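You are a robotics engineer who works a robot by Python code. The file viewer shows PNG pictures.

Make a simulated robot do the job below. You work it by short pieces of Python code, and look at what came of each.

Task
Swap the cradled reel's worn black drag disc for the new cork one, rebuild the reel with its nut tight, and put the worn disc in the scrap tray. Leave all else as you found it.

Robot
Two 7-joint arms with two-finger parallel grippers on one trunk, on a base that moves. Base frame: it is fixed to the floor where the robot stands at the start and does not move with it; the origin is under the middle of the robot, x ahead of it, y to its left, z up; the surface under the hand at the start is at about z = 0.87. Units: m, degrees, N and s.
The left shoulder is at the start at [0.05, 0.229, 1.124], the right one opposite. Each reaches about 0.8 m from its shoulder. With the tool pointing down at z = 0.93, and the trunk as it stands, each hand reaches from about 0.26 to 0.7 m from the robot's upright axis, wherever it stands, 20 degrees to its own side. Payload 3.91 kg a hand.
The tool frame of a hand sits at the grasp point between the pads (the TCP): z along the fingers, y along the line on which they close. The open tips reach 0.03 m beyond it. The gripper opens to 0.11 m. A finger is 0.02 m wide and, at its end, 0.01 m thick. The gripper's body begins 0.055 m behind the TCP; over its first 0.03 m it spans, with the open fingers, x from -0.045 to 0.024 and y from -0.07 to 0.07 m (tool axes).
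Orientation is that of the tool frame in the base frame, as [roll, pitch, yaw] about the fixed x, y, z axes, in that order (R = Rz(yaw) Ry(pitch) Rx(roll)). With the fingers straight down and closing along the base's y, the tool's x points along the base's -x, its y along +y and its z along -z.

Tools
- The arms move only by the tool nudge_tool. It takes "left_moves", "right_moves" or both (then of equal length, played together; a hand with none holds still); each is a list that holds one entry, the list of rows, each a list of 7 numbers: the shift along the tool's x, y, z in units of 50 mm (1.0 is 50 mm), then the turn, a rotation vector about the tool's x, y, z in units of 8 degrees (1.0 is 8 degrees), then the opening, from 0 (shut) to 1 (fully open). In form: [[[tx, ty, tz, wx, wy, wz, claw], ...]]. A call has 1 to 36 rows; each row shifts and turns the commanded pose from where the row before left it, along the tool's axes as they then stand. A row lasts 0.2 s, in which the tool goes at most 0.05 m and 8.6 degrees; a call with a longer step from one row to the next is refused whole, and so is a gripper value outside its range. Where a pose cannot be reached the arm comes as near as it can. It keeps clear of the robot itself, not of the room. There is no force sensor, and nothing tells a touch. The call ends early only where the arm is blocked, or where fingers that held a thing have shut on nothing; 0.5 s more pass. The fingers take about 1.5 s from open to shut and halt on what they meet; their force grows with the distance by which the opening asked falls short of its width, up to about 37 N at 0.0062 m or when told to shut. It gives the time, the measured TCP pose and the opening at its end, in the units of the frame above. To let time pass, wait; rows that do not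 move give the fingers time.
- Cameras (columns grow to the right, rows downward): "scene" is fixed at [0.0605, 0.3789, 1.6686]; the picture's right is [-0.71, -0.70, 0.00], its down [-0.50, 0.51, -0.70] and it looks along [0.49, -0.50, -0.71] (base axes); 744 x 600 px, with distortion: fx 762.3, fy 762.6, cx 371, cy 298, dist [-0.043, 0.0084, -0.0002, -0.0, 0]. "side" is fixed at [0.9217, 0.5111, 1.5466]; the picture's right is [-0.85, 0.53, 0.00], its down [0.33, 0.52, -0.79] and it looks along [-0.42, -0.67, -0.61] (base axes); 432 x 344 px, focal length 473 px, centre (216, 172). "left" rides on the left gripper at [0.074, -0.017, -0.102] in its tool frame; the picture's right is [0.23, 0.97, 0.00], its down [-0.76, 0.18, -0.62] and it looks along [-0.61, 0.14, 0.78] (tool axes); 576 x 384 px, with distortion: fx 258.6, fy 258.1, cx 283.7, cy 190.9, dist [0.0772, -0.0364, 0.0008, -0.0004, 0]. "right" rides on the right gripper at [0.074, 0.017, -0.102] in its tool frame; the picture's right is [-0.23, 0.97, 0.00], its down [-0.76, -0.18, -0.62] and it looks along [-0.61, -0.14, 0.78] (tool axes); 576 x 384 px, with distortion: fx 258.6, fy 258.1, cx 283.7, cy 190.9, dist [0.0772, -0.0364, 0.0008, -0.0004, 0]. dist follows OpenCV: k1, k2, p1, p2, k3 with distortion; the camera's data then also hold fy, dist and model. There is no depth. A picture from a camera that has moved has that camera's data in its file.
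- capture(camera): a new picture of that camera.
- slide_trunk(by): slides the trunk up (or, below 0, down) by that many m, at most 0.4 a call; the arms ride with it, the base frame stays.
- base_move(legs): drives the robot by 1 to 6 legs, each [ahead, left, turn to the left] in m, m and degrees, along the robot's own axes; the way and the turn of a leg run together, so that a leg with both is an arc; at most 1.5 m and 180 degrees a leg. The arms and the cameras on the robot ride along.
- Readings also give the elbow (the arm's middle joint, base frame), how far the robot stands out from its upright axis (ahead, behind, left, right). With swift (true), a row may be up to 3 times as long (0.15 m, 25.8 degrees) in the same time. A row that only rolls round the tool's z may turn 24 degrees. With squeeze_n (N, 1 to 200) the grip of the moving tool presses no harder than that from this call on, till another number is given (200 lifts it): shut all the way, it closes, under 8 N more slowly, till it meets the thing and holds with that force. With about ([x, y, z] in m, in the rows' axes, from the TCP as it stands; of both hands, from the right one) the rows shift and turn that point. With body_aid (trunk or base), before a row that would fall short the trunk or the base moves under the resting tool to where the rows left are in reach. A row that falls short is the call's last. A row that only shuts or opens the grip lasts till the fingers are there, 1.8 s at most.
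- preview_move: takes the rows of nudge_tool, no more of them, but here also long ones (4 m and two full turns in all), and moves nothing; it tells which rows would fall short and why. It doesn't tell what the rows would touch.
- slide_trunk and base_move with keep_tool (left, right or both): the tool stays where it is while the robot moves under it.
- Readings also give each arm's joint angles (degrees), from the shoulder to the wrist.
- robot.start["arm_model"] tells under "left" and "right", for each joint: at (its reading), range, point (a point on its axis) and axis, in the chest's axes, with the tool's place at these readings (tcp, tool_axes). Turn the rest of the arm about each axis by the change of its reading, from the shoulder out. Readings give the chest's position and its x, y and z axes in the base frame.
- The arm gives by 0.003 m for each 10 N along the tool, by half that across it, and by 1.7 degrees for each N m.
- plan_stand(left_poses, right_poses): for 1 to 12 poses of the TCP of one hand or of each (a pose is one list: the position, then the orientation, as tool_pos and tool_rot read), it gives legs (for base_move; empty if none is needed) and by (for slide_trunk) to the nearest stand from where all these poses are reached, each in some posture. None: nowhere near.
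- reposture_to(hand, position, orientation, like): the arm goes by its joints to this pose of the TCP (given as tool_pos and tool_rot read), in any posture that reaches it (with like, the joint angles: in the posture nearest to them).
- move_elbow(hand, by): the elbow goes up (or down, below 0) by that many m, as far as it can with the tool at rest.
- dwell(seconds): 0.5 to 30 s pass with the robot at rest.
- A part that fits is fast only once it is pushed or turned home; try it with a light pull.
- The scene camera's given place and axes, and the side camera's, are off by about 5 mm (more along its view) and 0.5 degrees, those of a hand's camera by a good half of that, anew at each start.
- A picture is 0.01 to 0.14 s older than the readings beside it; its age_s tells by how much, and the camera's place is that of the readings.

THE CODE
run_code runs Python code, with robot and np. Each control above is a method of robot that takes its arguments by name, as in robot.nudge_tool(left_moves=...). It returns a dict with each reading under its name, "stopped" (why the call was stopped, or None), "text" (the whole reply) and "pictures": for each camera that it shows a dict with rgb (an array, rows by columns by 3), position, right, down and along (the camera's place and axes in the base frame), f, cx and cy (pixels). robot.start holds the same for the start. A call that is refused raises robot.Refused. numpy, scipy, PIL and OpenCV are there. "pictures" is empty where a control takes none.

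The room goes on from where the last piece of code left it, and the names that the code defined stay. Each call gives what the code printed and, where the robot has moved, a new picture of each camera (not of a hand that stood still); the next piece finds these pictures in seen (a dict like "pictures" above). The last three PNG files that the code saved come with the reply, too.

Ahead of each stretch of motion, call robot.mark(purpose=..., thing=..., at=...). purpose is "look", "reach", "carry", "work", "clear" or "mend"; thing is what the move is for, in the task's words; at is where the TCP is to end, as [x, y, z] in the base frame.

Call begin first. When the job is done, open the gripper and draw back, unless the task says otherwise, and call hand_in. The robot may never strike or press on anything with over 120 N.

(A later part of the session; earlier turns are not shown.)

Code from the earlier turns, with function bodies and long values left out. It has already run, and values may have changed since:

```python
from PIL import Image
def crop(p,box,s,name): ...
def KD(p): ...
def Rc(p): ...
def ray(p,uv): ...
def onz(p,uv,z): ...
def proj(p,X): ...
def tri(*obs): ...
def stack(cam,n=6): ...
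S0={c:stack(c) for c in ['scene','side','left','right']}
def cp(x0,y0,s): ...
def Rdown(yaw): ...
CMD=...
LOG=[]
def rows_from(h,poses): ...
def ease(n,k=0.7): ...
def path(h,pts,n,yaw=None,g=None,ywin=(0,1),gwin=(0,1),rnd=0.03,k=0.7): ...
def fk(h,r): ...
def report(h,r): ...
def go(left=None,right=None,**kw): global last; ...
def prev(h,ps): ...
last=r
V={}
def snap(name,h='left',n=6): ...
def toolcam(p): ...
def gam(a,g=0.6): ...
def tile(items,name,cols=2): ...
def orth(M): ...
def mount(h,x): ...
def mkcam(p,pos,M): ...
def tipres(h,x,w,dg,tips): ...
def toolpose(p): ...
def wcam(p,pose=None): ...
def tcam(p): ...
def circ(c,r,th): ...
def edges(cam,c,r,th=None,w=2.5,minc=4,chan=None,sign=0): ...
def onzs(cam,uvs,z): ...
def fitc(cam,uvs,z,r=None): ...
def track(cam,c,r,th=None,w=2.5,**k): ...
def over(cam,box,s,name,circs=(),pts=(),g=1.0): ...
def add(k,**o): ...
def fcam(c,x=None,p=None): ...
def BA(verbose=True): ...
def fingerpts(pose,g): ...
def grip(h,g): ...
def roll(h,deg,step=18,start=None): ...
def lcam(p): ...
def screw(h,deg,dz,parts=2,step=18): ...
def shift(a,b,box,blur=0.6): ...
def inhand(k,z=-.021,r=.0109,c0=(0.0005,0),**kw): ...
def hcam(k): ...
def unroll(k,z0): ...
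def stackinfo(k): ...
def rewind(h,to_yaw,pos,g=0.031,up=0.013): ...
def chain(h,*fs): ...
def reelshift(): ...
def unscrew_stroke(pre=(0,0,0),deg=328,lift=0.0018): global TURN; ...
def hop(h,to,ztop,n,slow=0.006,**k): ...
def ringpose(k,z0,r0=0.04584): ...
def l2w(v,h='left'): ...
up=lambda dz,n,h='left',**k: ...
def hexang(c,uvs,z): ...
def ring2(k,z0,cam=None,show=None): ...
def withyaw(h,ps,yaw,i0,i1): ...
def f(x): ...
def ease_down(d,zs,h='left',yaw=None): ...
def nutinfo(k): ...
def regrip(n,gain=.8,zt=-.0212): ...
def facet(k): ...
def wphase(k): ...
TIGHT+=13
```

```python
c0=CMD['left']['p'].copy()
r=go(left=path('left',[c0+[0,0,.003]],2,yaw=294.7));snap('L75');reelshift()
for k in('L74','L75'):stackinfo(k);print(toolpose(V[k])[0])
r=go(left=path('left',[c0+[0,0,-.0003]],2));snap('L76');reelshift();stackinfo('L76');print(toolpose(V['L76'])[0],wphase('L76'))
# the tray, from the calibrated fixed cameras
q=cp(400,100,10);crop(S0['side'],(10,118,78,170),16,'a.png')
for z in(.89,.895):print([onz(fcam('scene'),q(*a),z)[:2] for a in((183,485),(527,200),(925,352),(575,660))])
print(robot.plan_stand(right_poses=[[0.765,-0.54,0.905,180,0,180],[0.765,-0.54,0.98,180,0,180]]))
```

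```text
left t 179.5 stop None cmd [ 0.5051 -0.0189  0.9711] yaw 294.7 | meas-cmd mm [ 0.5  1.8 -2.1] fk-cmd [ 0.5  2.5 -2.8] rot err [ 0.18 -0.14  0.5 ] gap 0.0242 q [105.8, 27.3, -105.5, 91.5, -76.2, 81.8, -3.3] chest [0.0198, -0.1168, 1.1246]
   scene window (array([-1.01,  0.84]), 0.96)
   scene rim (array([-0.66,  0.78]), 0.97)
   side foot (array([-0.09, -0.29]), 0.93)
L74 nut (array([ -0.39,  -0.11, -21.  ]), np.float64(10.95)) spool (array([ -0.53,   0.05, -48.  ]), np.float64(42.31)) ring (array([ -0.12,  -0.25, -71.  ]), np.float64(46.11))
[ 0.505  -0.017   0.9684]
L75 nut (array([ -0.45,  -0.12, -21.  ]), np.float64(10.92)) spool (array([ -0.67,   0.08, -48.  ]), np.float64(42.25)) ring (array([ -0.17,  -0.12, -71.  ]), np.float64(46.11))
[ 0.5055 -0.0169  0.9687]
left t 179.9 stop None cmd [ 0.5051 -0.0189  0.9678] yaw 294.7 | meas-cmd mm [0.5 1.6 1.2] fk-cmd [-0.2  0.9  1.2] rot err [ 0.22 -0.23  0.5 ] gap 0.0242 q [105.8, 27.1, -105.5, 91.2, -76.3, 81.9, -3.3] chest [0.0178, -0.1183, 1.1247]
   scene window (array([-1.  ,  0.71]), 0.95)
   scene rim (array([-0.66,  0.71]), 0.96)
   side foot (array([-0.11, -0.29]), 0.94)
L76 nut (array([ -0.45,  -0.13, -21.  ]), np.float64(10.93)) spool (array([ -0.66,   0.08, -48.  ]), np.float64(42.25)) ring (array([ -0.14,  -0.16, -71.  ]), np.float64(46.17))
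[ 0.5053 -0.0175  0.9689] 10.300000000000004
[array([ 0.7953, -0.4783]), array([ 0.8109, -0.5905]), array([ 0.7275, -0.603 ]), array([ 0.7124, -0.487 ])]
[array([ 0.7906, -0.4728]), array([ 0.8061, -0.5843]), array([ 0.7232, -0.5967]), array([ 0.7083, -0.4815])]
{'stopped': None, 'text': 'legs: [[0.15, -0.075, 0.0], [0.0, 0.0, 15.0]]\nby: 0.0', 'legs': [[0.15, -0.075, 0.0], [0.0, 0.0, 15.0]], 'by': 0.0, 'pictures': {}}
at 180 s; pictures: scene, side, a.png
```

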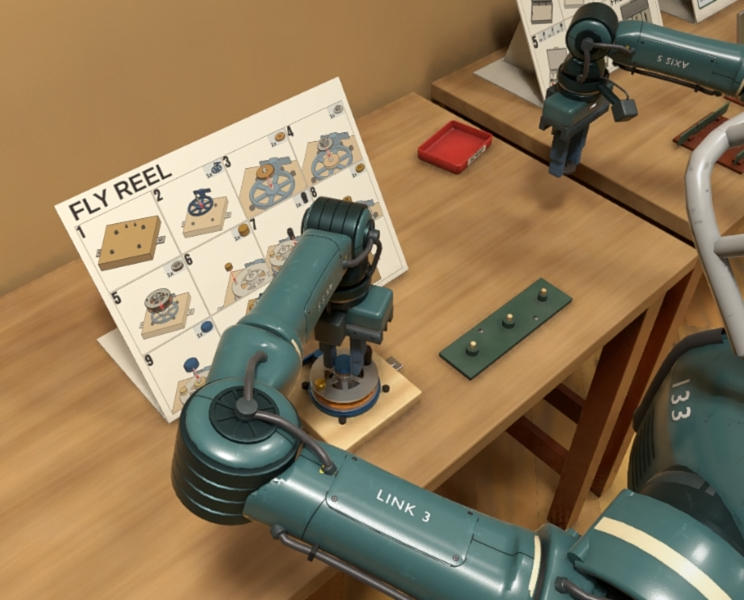

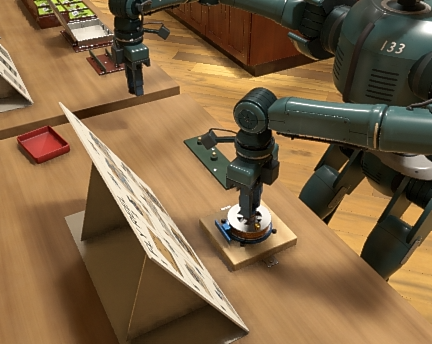

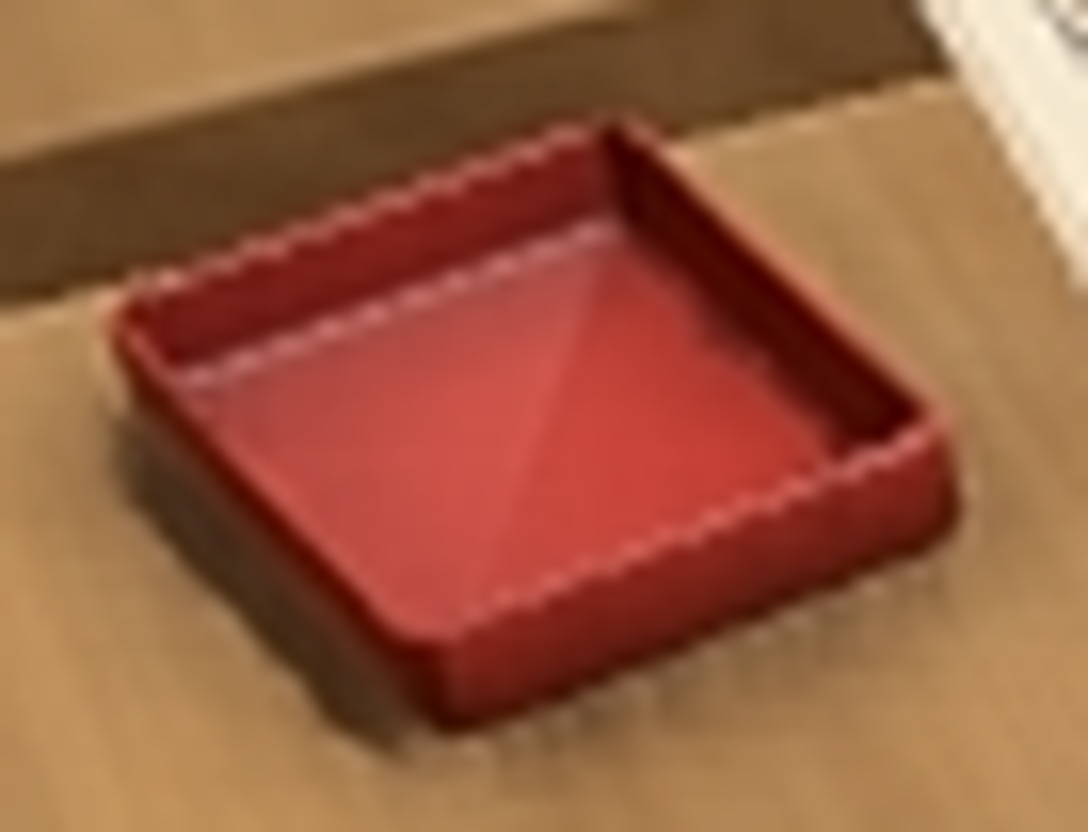

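```python
A=stack('scene',4);B=stack('side',4);C=stack('right',4)
crop(A,(0,0,744,600),1.6,'a.png');crop(B,(0,0,432,344),2.4,'b.png');crop(C,(0,0,576,384),2,'c.png')
```

```text
at 180 s; pictures: a.png, b.png, c.png
```

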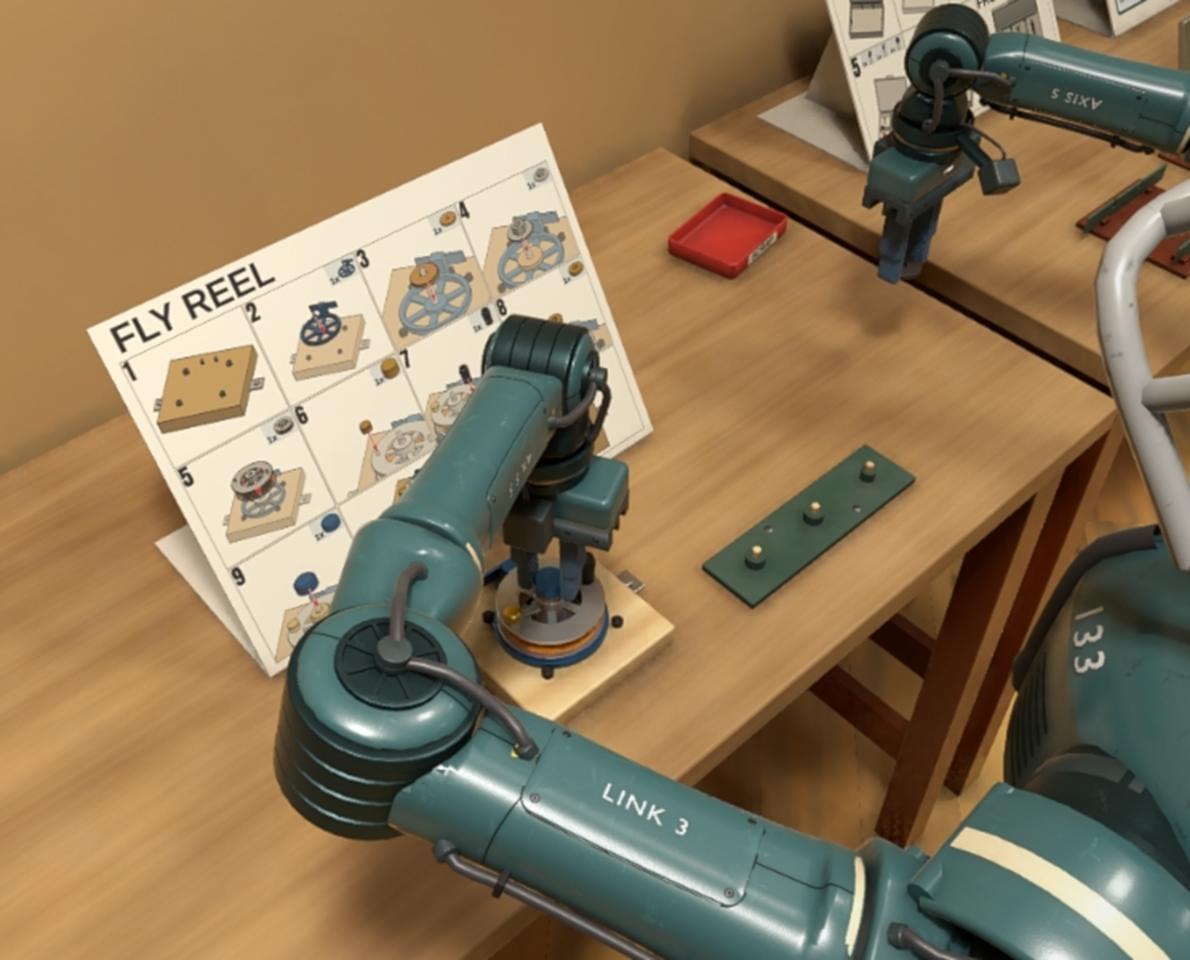

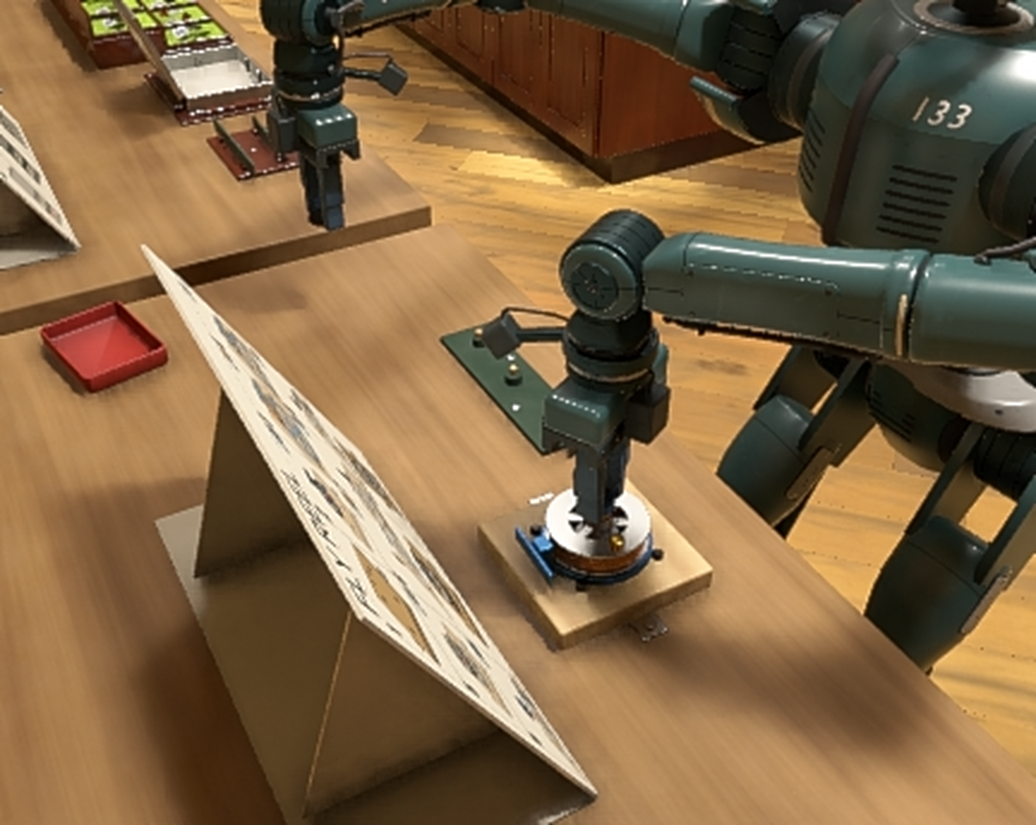

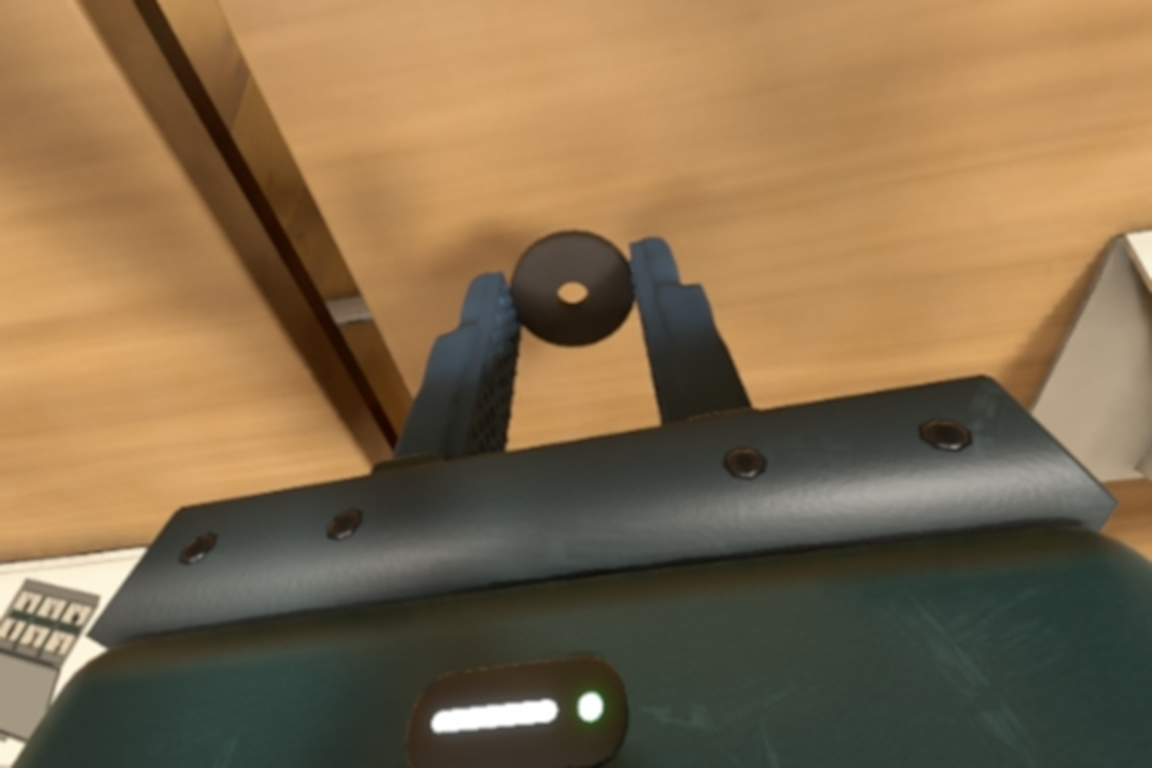

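```python
T=[0.39,0.10,1.07]
robot.mark(purpose='clear',thing='reel nut',at=T)
p0=CMD['left']['p'].copy()
ps=chain('left',lambda:grip('left',0.033),
         lambda:path('left',[p0+[0,0,0.065],T],12,g=0.07,gwin=(0.35,0.95),rnd=0.03))
for q,Q,g in ps: print(q.round(4),round(g,4))
prev('left',ps)
r=go(left=ps)
A=stack('scene',6);B=stack('side',6)
tile([(S0['scene']['rgb'],(295,325,425,455),5),(A['rgb'],(295,325,425,455),5),(S0['side']['rgb'],(195,180,300,275),6),(B['rgb'],(195,180,300,275),6)],'a.png',2)
```

```text
[ 0.5051 -0.0189  0.9678] 0.033
[ 0.5051 -0.0189  0.9766] 0.033
[ 0.5051 -0.0189  0.9908] 0.033
[ 0.5048 -0.0186  1.0095] 0.033
[ 0.4986 -0.0123  1.0291] 0.033
[0.4838 0.0031 1.0397] 0.0354
[0.4667 0.0208 1.0452] 0.0422
[0.4495 0.0385 1.0507] 0.0491
[0.4332 0.0554 1.056 ] 0.0557
[0.4183 0.0708 1.0609] 0.0617
[0.4056 0.0839 1.065 ] 0.0668
[0.3959 0.0939 1.0681] 0.07
[0.39 0.1  1.07] 0.07
every row is in reach
left t 183.1 stop None cmd [0.39 0.1  1.07] yaw 294.7 | meas-cmd mm [-0.1 -1.4  1.7] fk-cmd [0.2 0.  0.5] rot err [ 0.13 -0.27 -0.1 ] gap 0.0699 q [121.7, 55.5, -100.0, 118.1, -66.9, 96.1, -2.9] chest [0.0189, -0.1173, 1.123]
at 183 s; pictures: scene, left, side, a.png
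```

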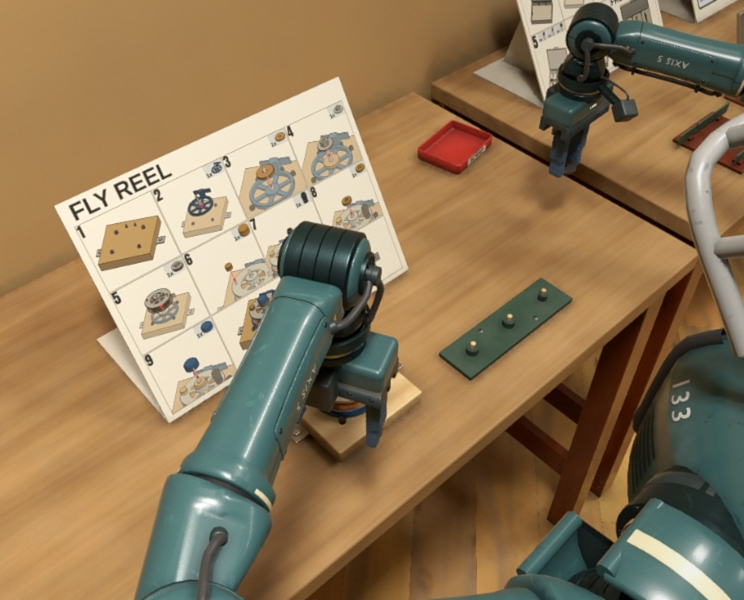

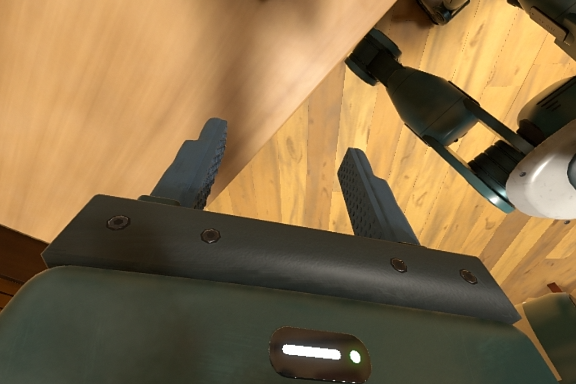

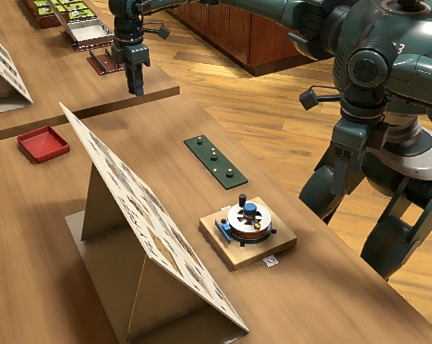

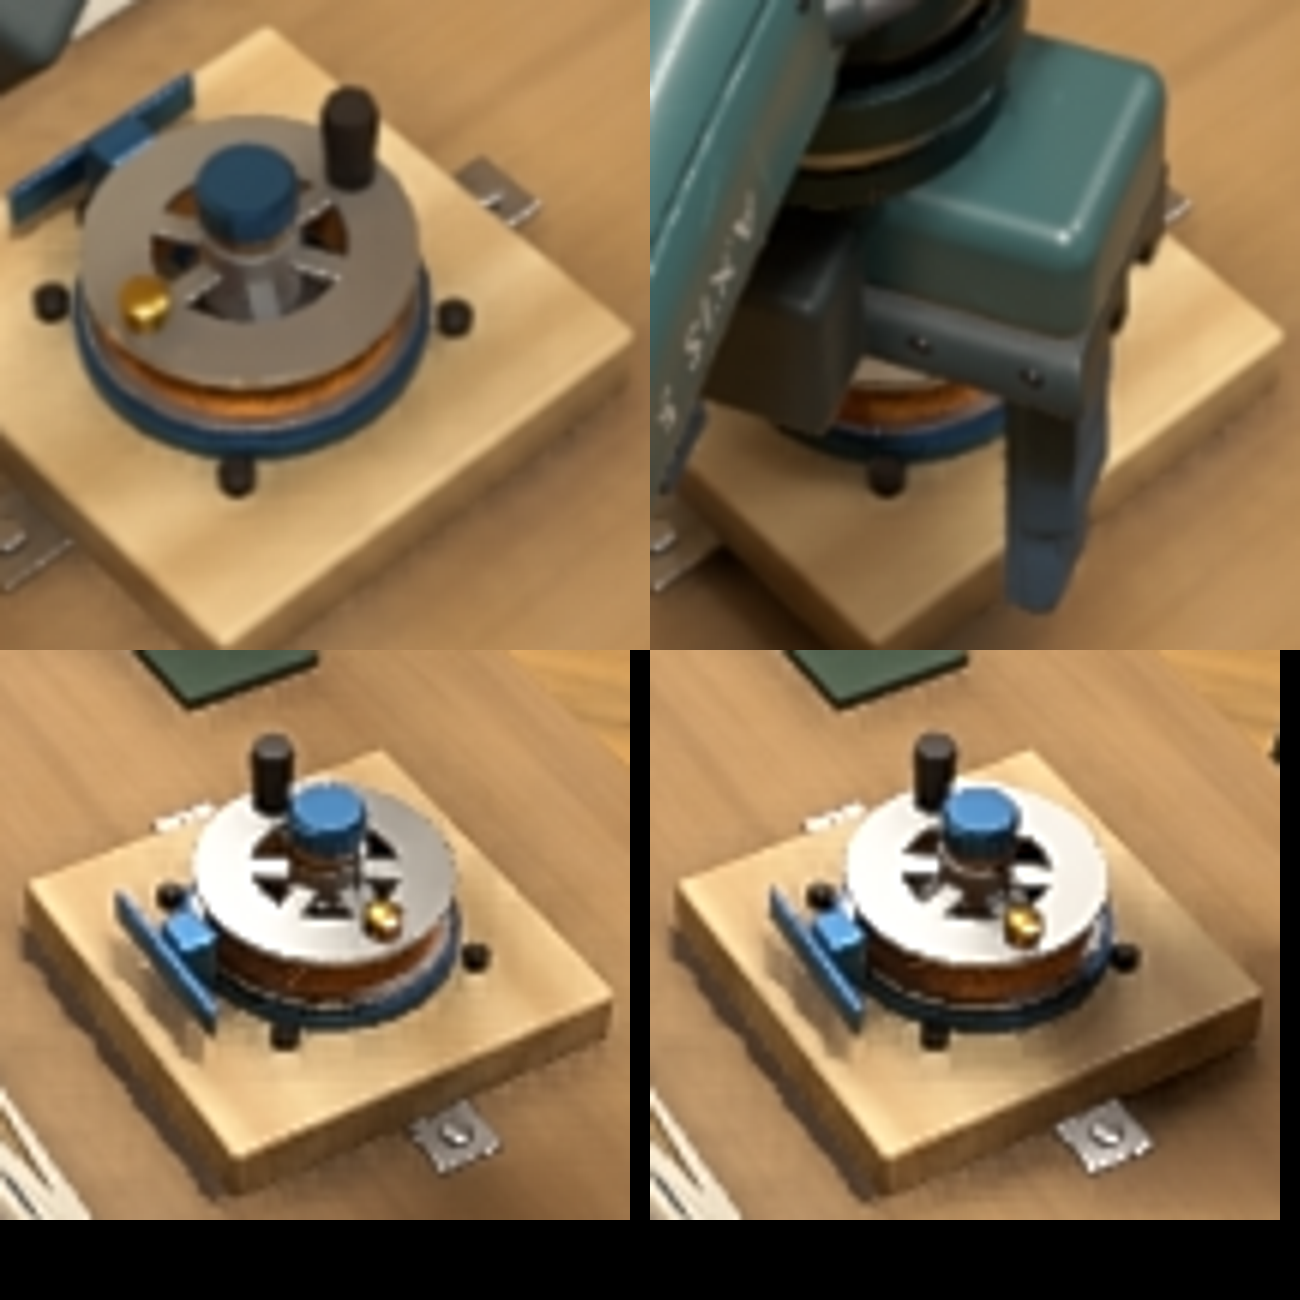

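```python
snap('ret','left')
crop(V['ret'],(288,0,576,260),4,'a.png')
crop(B,(260,100,432,320),5,'b.png')
crop(A,(440,240,744,600),3,'c.png')
wc=wcam(V['ret'])
for z in (0,0.08,0.16): print('wheel',z,onz(wc,(373,58),z).round(3))
print(last['text'])
print(robot.start['text'])
print([tuple(l[1]['stands out']) for l in LOG[:3]] if 'stands out' in LOG[0][1] else LOG[0][1].keys())
```

```text
wheel 0 [0.009 0.012 0.   ]
wheel 0.08 [0.038 0.014 0.08 ]
wheel 0.16 [0.067 0.016 0.16 ]
time: 183.1
left_tool_pos: [0.3899, 0.0986, 1.0717]
left_tool_rot: [-179.7, 0.0, -65.4]
left_finger_gap: 0.0699
left_joint angles: [121.7, 55.5, -100.0, 118.1, -66.9, 96.1, -2.9]
left_elbow: [0.2357, 0.353, 1.2217]
right_tool_pos: [0.521, -0.4991, 1.0115]
right_tool_rot: [179.8, -0.1, 180.0]
right_finger_gap: 0.0348
right_joint angles: [105.6, 58.4, -98.9, 82.7, -82.3, 95.5, -156.1]
right_elbow: [0.2412, -0.6014, 1.1702]
left joints allow a turn about the tool's z of: [170.0, -180.0]
trunk travel left (down, up): [-0.344, 0.159]
robot x, y, heading: [0.0154, -0.1189, -0.1]
stands out: [0.549, 0.295, 0.537, 0.544]
chest position: [0.0189, -0.1173, 1.123]
chest axes: [[1.0, -0.0044, 0.0002], [0.0044, 1.0, -0.0001], [-0.0002, 0.0001, 1.0]]
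time: 0.0
left_tool_pos: [0.434, 0.182, 1.1614]
left_tool_rot: [-180.0, 0.0, -179.9]
left_finger_gap: 0.11
left_joint angles: [116.3, 39.5, -83.8, 93.0, -67.3, 111.0, -121.1]
left_elbow: [0.2758, 0.4114, 1.2377]
right_tool_pos: [0.3715, -0.1879, 1.1577]
right_tool_rot: [-180.0, 0.0, -180.0]
right_finger_gap: 0.1099
right_joint angles: [110.7, 44.9, -72.2, 107.2, -64.1, 115.2, -109.4]
right_elbow: [0.266, -0.4339, 1.213]
trunk travel left (down, up): [-0.344, 0.159]
robot x, y, heading: [-0.003, -0.0031, -0.0]
stands out: [0.481, 0.295, 0.476, 0.502]
chest position: [0.0002, -0.0001, 1.1242]
chest axes: [[1.0, 0.0, 0.0], [0.0, 1.0, 0.0], [0.0, 0.0, 1.0]]
[(0.534, 0.295, 0.419, 0.502), (0.544, 0.295, 0.418, 0.502), (0.541, 0.295, 0.422, 0.502)]
at 183 s; pictures: a.png, b.png, c.png
```

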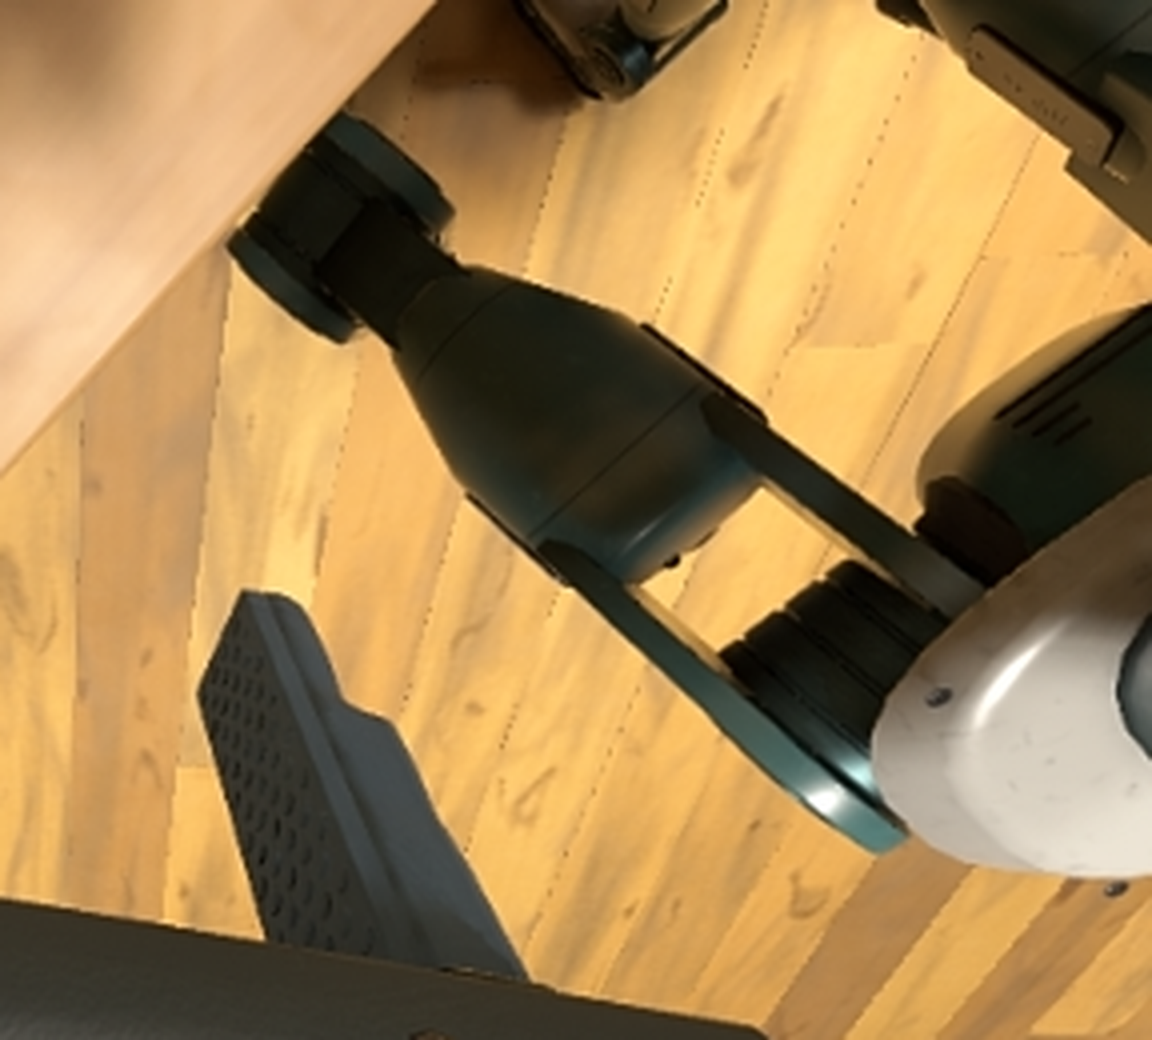

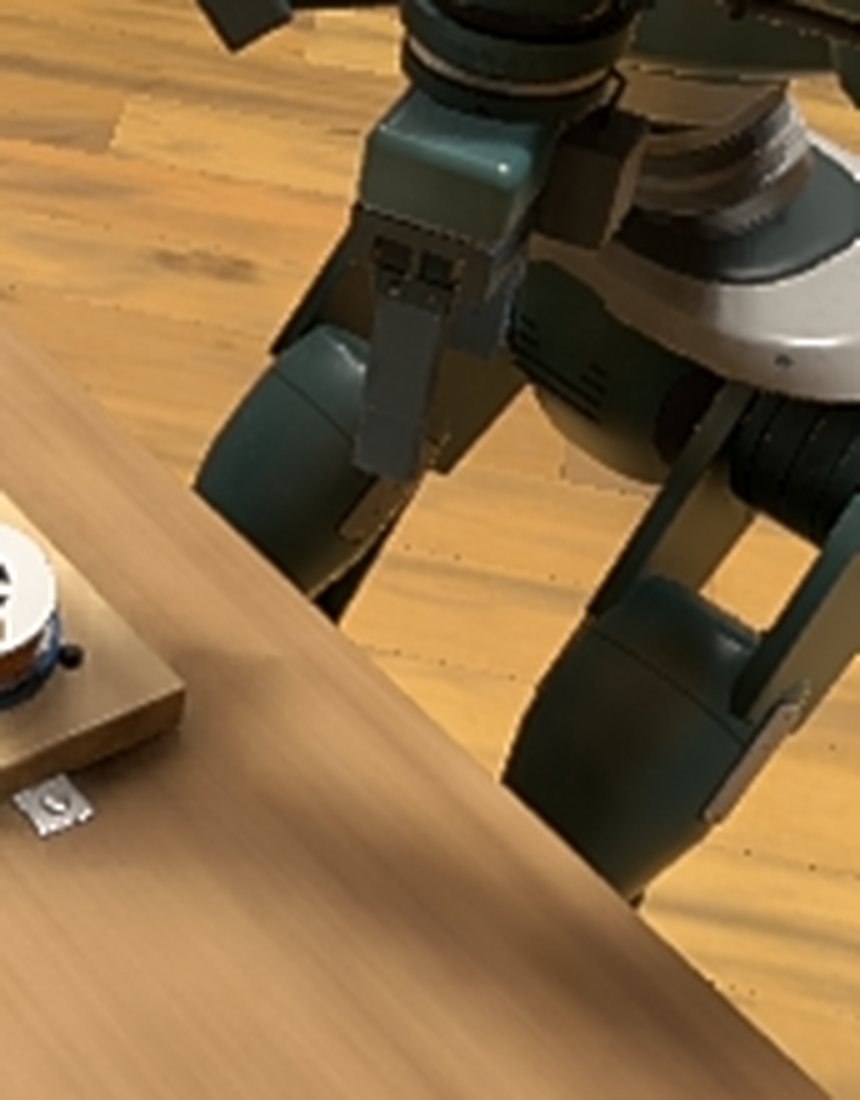

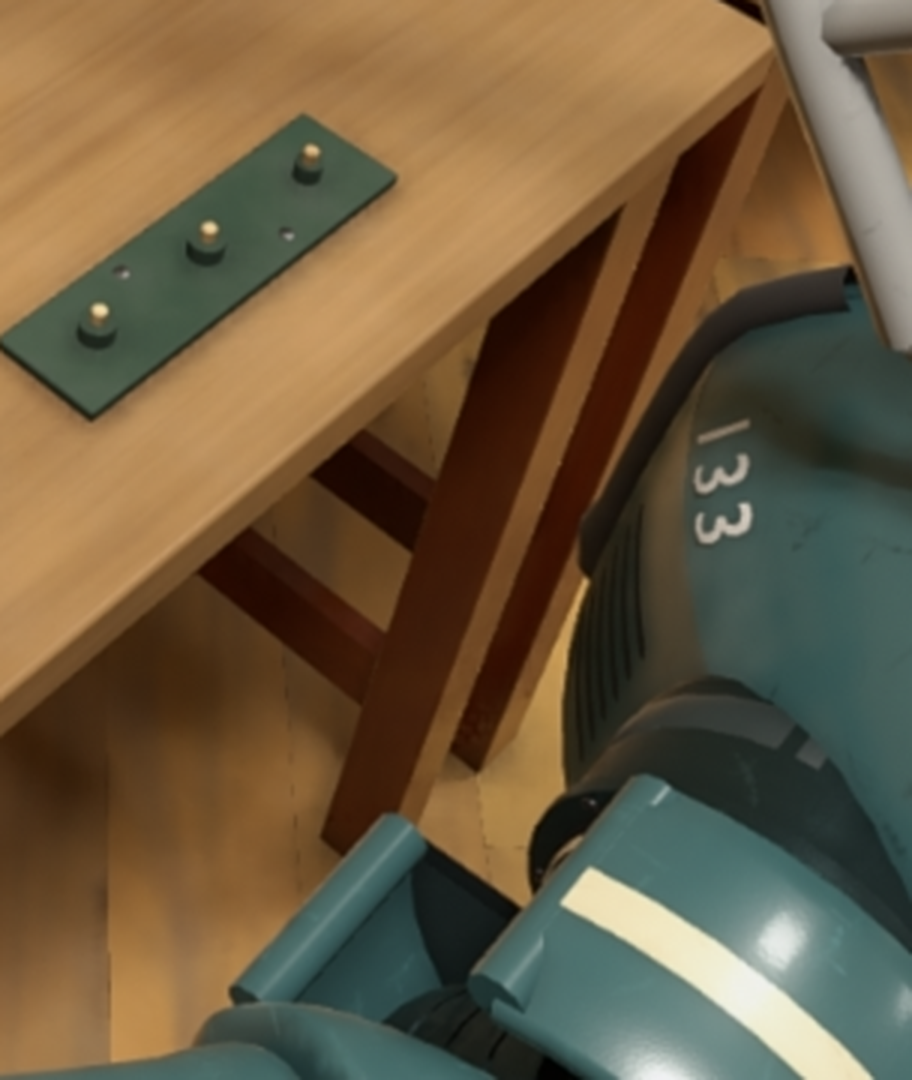

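```python
sd=fcam('side');sc=fcam('scene')
def T2(a,ua,b,ub):
    o1,d1=ray(a,ua);o2,d2=ray(b,ub)
    d1=d1/np.linalg.norm(d1);d2=d2/np.linalg.norm(d2)
    t=np.linalg.lstsq(np.c_[d1,-d2],o2-o1,rcond=None)[0]
    P,Q=o1+t[0]*d1,o2+t[1]*d2
    return ((P+Q)/2).round(4),round(np.linalg.norm(P-Q),4)
print('pelvis screw',T2(wc,(522.5,174.2),sd,(416.8,172)))
print('vent',T2(wc,(538,103.8),sd,(380,184)))
print('thigh',T2(wc,(288+700/4,390/4),sd,(260+592/5,100+617/5)))
print('neighbour sheet corner',T2(sc,(543,106),sd,(78/2.4,246/2.4)))
tile([(A['rgb'],(400,100,510,190),8),(B['rgb'],(10,112,80,172),12)],'a.png',2)
print(robot.start['arm_model']['right'].keys() if isinstance(robot.start['arm_model']['right'],dict) else robot.start['arm_model']['right'])
print(robot.start['arm_model']['right'])
```

```text
pelvis screw (array([0.0131, 0.0027, 0.8428]), np.float64(0.0005))
vent (array([ 0.0132, -0.0867,  0.7427]), np.float64(0.0004))
thigh (array([ 0.0599, -0.0293,  0.6655]), np.float64(0.0027))
neighbour sheet corner (array([ 0.7287, -0.765 ,  0.8778]), np.float64(0.0006))
dict_keys(['at', 'range', 'point', 'axis', 'slides', 'tcp', 'tool_axes'])
{'at': [110.75, 44.88, -72.23, 107.2, -64.15, 115.16, -109.43], 'range': [[-66.0, 170.0], [-23.0, 147.0], [-147.0, 147.0], [2.0, 144.0], [-164.0, 164.0], [-115.0, 115.0], [-172.0, 172.0]], 'point': [[0.05, -0.1646, 0.0], [0.05, -0.229, 0.0], [0.1116, -0.2946, 0.0233], [0.2658, -0.4342, 0.0883], [0.3105, -0.3618, 0.1371], [0.3719, -0.1877, 0.2239], [0.3719, -0.1877, 0.1689]], 'axis': [[0.0, -1.0, 0.0], [0.3543, 0.0, -0.9351], [0.6627, -0.7056, 0.2511], [-0.5388, -0.2163, 0.8142], [0.3009, 0.8533, 0.4258], [-0.943, 0.3327, -0.0001], [0.0003, 0.0006, -1.0]], 'slides': [False, False, False, False, False, False, False], 'tcp': [0.3719, -0.1876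, 0.0339], 'tool_axes': [[-1.0, 0.0, -0.0003], [0.0, 1.0, 0.0006], [0.0003, 0.0006, -1.0]]}
at 183 s; pictures: a.png
```

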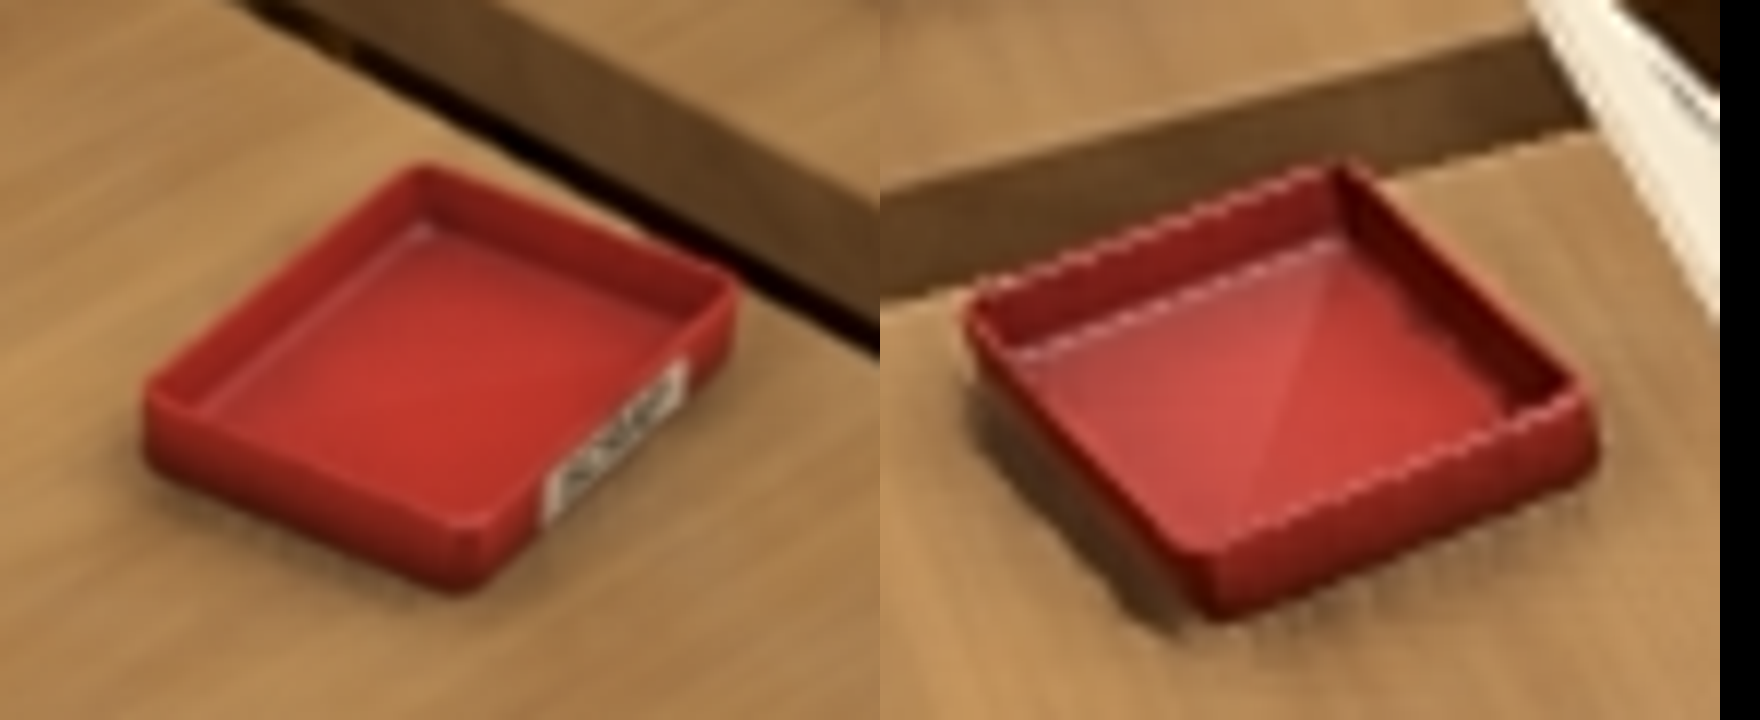

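```python
s=lambda u,v:(400+u/8-0.5,100+v/8-0.5); d=lambda u,v:(10+(u-880)/12-0.5,112+v/12-0.5)
C4=[]
for n,a,b in [('+x+y',(150,392),(1205,553)),('+x-y',(425,165),(968,305)),('-x-y',(736,288),(1340,162)),('-x+y',(462,530),(1585,390))]:
    X=T2(sc,s(*a),sd,d(*b));print(n,X);C4.append(X[0])
print('centre',np.mean(C4,0))
print('floor +x-y',T2(sc,s(425,230),sd,d(1005,360)))
print(onz(sc,s(425,230),0.873),onz(sd,d(1338,240),0.873), onz(sc,s(458,594),0.871),onz(sd,d(1222,620),0.871))
print(robot.plan_stand(right_poses=[[0.76,-0.54,0.905,180,0,175],[0.76,-0.54,0.98,180,0,175]]))
for (a,l,th) in [(0.09,-0.11,12),(0.10,-0.10,10),(0.08,-0.12,15)]:
    t=np.radians(th);Rz=lambda t:np.array([[np.cos(t),-np.sin(t)],[np.sin(t),np.cos(t)]])
    b=np.array([0.018,-0.118]);b2=b+Rz(t/2)@[a,l]
    f=lambda p:(b2+Rz(t)@(np.array(p)-b)).round(3)
    sh=f([0.068,-0.347]);print(a,l,th,'base',b2.round(3),'sh',sh,'dist',np.linalg.norm(sh-[0.76,-0.54]).round(3),'R',f([0.52,-0.5]),'L',f([0.39,0.1]))
```

```text
+x+y (array([ 0.7945, -0.4783,  0.888 ]), np.float64(0.0023))
+x-y (array([ 0.812 , -0.5932,  0.8868]), np.float64(0.0002))
-x-y (array([ 0.7295, -0.6049,  0.8876]), np.float64(0.002))
-x+y (array([ 0.713 , -0.4888,  0.8894]), np.float64(0.0019))
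centre [ 0.7623 -0.5413  0.888 ]
floor +x-y (array([ 0.8082, -0.5906,  0.8726]), np.float64(0.0007))
[ 0.8075 -0.5896  0.873 ] [ 0.735  -0.6001  0.873 ] [ 0.713  -0.4893  0.871 ] [ 0.7947 -0.4773  0.871 ]
{'stopped': None, 'text': 'legs: [[0.15, -0.075, 0.0], [0.0, 0.0, 15.0]]\nby: 0.0', 'legs': [[0.15, -0.075, 0.0], [0.0, 0.0, 15.0]], 'by': 0.0, 'pictures': {}}
0.09 -0.11 12 base [ 0.119 -0.218] sh [ 0.216 -0.432] dist 0.555 R [ 0.689 -0.487] L [0.438 0.073]
0.1 -0.1 10 base [ 0.126 -0.209] sh [ 0.215 -0.426] dist 0.557 R [ 0.687 -0.498] L [0.455 0.07 ]
0.08 -0.12 15 base [ 0.113 -0.227] sh [ 0.221 -0.435] dist 0.549 R [ 0.697 -0.466] L [0.416 0.08 ]
at 183 s; pictures: scene, side
```

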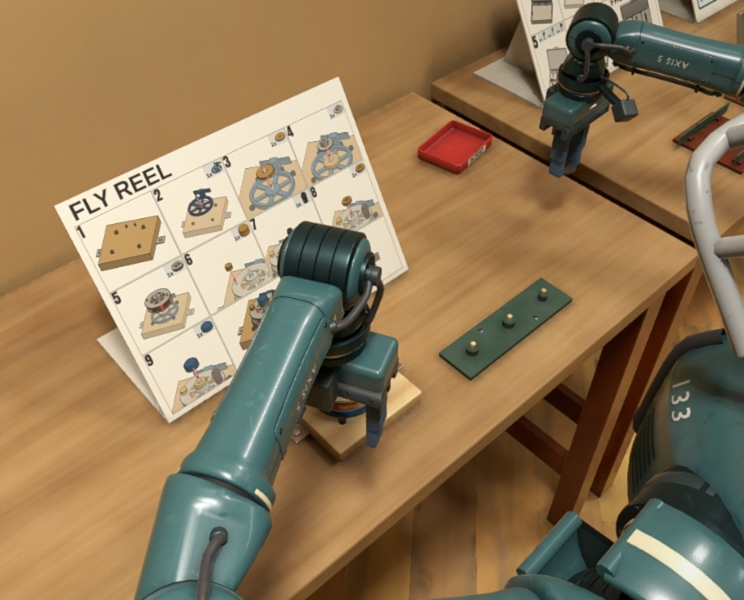

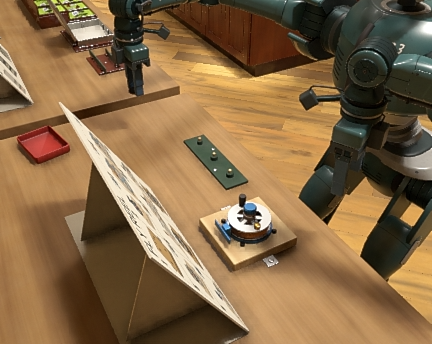

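```python
robot.mark(purpose='carry',thing='worn black drag disc to the scrap tray',at=[0.760,-0.541,0.905])
r=robot.base_move(legs=[[0.08,-0.12,15]]);last=r
print(r['text'])
```

```text
time: 184.9
left_tool_pos: [0.4147, 0.082, 1.0707]
left_tool_rot: [-179.8, 0.0, -50.1]
left_finger_gap: 0.0699
left_joint angles: [121.7, 55.4, -100.0, 117.9, -66.9, 96.1, -2.9]
left_elbow: [0.1981, 0.2868, 1.2188]
right_tool_pos: [0.6976, -0.4604, 1.011]
right_tool_rot: [179.8, -0.1, -164.8]
right_finger_gap: 0.0348
right_joint angles: [105.6, 58.4, -98.9, 82.7, -82.3, 95.5, -156.1]
right_elbow: [0.4534, -0.6362, 1.1695]
trunk travel left (down, up): [-0.344, 0.159]
robot x, y, heading: [0.1147, -0.2252, 15.1]
stands out: [0.549, 0.295, 0.537, 0.544]
chest position: [0.1128, -0.2255, 1.1232]
chest axes: [[0.9657, 0.2595, 0.0004], [-0.2595, 0.9657, -0.0002], [-0.0005, 0.0001, 1.0]]
at 185 s; pictures: scene, right, left, side
```

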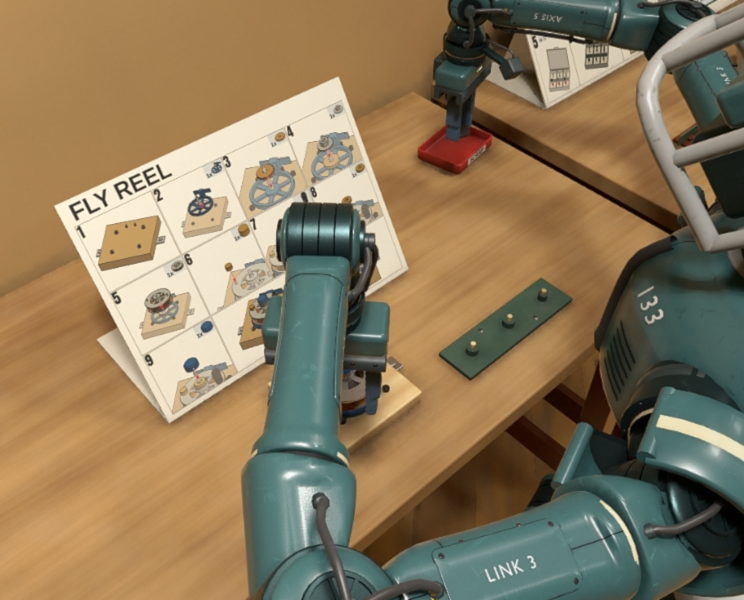

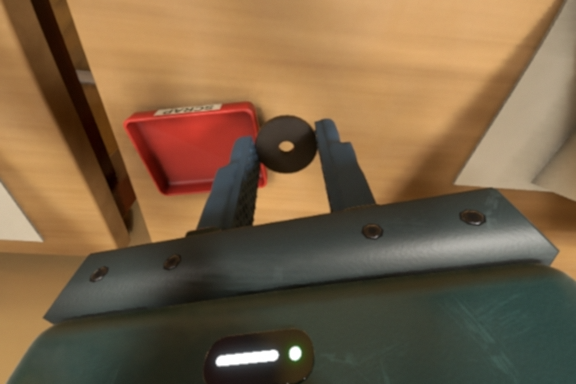

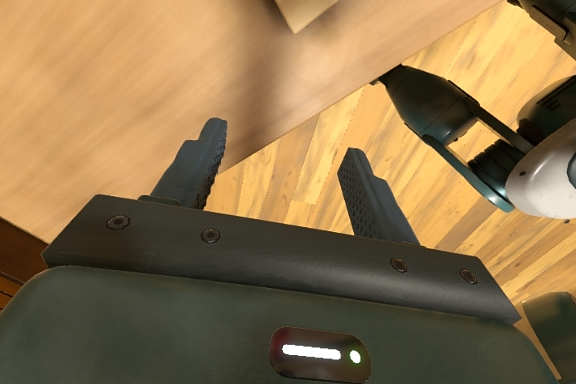

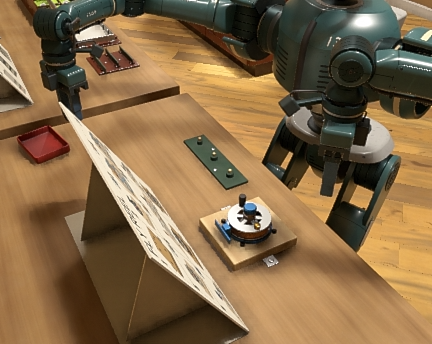

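```python
CMD['right'].update(p=np.array([0.6968,-0.4615,1.0095]),R=Rdown(195.2),yaw=195.2)
CMD['left'].update(p=np.array([0.4145,0.083,1.069]),R=Rdown(309.9),yaw=309.9)
snap('tray','right');wc=wcam(V['tray'])
print(proj(wc,C4).round(1))
for uv in [(125,119),(254,101),(162,193),(267,186)]: print(onz(wc,uv,0.888).round(4))
from PIL import ImageDraw
im=Image.fromarray(V['tray']['rgb']).resize((1728,1152),Image.BICUBIC);D=ImageDraw.Draw(im)
for u,v in proj(wc,C4): D.ellipse([3*u-3,3*v-3,3*u+6,3*v+6],fill='cyan')
im.crop((300,200,1200,750)).save('a.png')
TT=np.array([0.760,-0.5413,0.9045])
ps=chain('right',lambda:path('right',[[TT[0],TT[1],0.965],TT+[0,0,0.006]],11,yaw=183,ywin=(0,0.7),rnd=0.03),lambda:path('right',[TT],2))
for q,Q,g in ps: print(q.round(4),g)
prev('right',ps)
```

```text
[[265.  181.5]
 [161.6 190.6]
 [123.3 119.8]
 [251.7 108.3]]
[ 0.7285 -0.6029  0.888 ]
[ 0.707  -0.4866  0.888 ]
[ 0.8144 -0.593   0.888 ]
[ 0.8006 -0.4761  0.888 ]
[ 0.7008 -0.4665  1.0067] 0.0
[ 0.7073 -0.4747  1.0021] 0.0
[ 0.7158 -0.4855  0.9961] 0.0
[ 0.7258 -0.4981  0.9891] 0.0
[ 0.7366 -0.5118  0.9815] 0.0
[ 0.7476 -0.5256  0.9731] 0.0
[ 0.7561 -0.5364  0.9602] 0.0
[ 0.7597 -0.541   0.9439] 0.0
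[ 0.76   -0.5413  0.9289] 0.0
[ 0.76   -0.5413  0.9174] 0.0
[ 0.76   -0.5413  0.9105] 0.0
[ 0.76   -0.5413  0.9075] 0.0
[ 0.76   -0.5413  0.9045] 0.0
every row is in reach
at 185 s; pictures: scene, side, a.png
```

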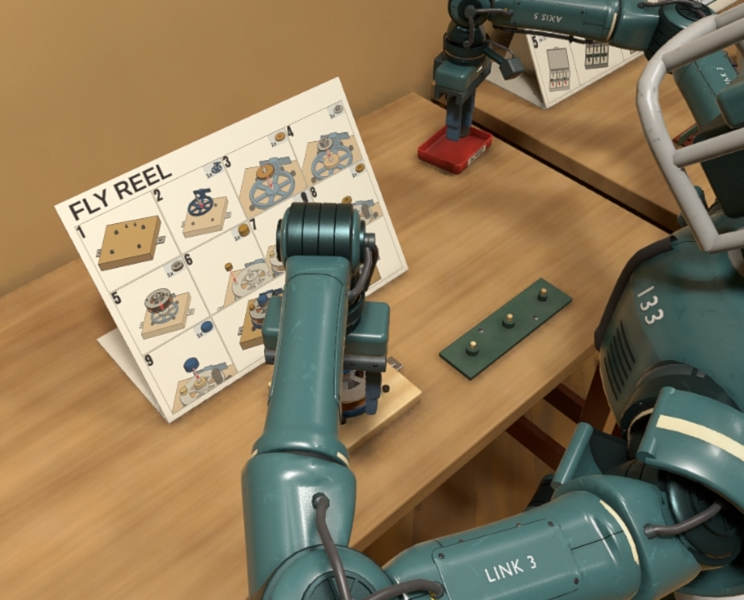

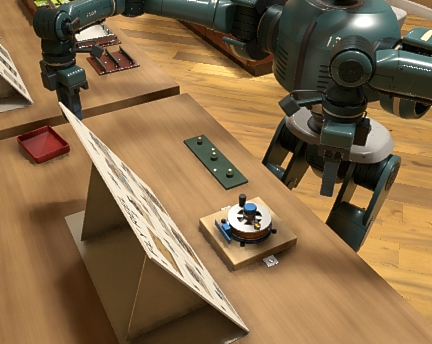

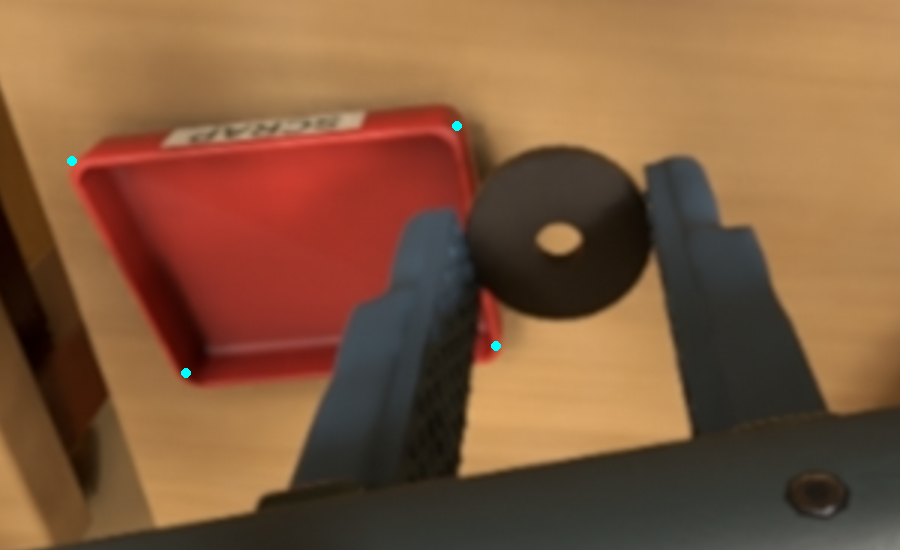

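```python
TT=np.array([0.762,-0.541,0.9035])
robot.mark(purpose='carry',thing='worn black drag disc to the scrap tray',at=[float(a) for a in TT])
ps=chain('right',lambda:path('right',[[TT[0],TT[1],0.965],TT+[0,0,0.006]],11,yaw=179,ywin=(0,0.7),rnd=0.03),lambda:path('right',[TT],2))
r=go(right=ps)
snap('in','right');A=stack('scene',4);B=stack('side',4)
tile([(A['rgb'],(400,90,510,190),7),(B['rgb'],(10,105,80,172),11)],'a.png',2)
crop(V['in'],(130,30,450,270),3,'b.png')
```

```text
right t 187.8 stop None cmd [ 0.762  -0.541   0.9035] yaw 179.0 | meas-cmd mm [2.2 1.7 0.2] fk-cmd [2.8 1.4 0.4] rot err [-0.1  0.2  0.3] gap 0.0348 q [91.8, 53.9, -100.0, 57.3, -84.3, 83.6, -161.2] chest [0.1144, -0.2261, 1.1237]
at 188 s; pictures: scene, right, side, a.png, b.png
```

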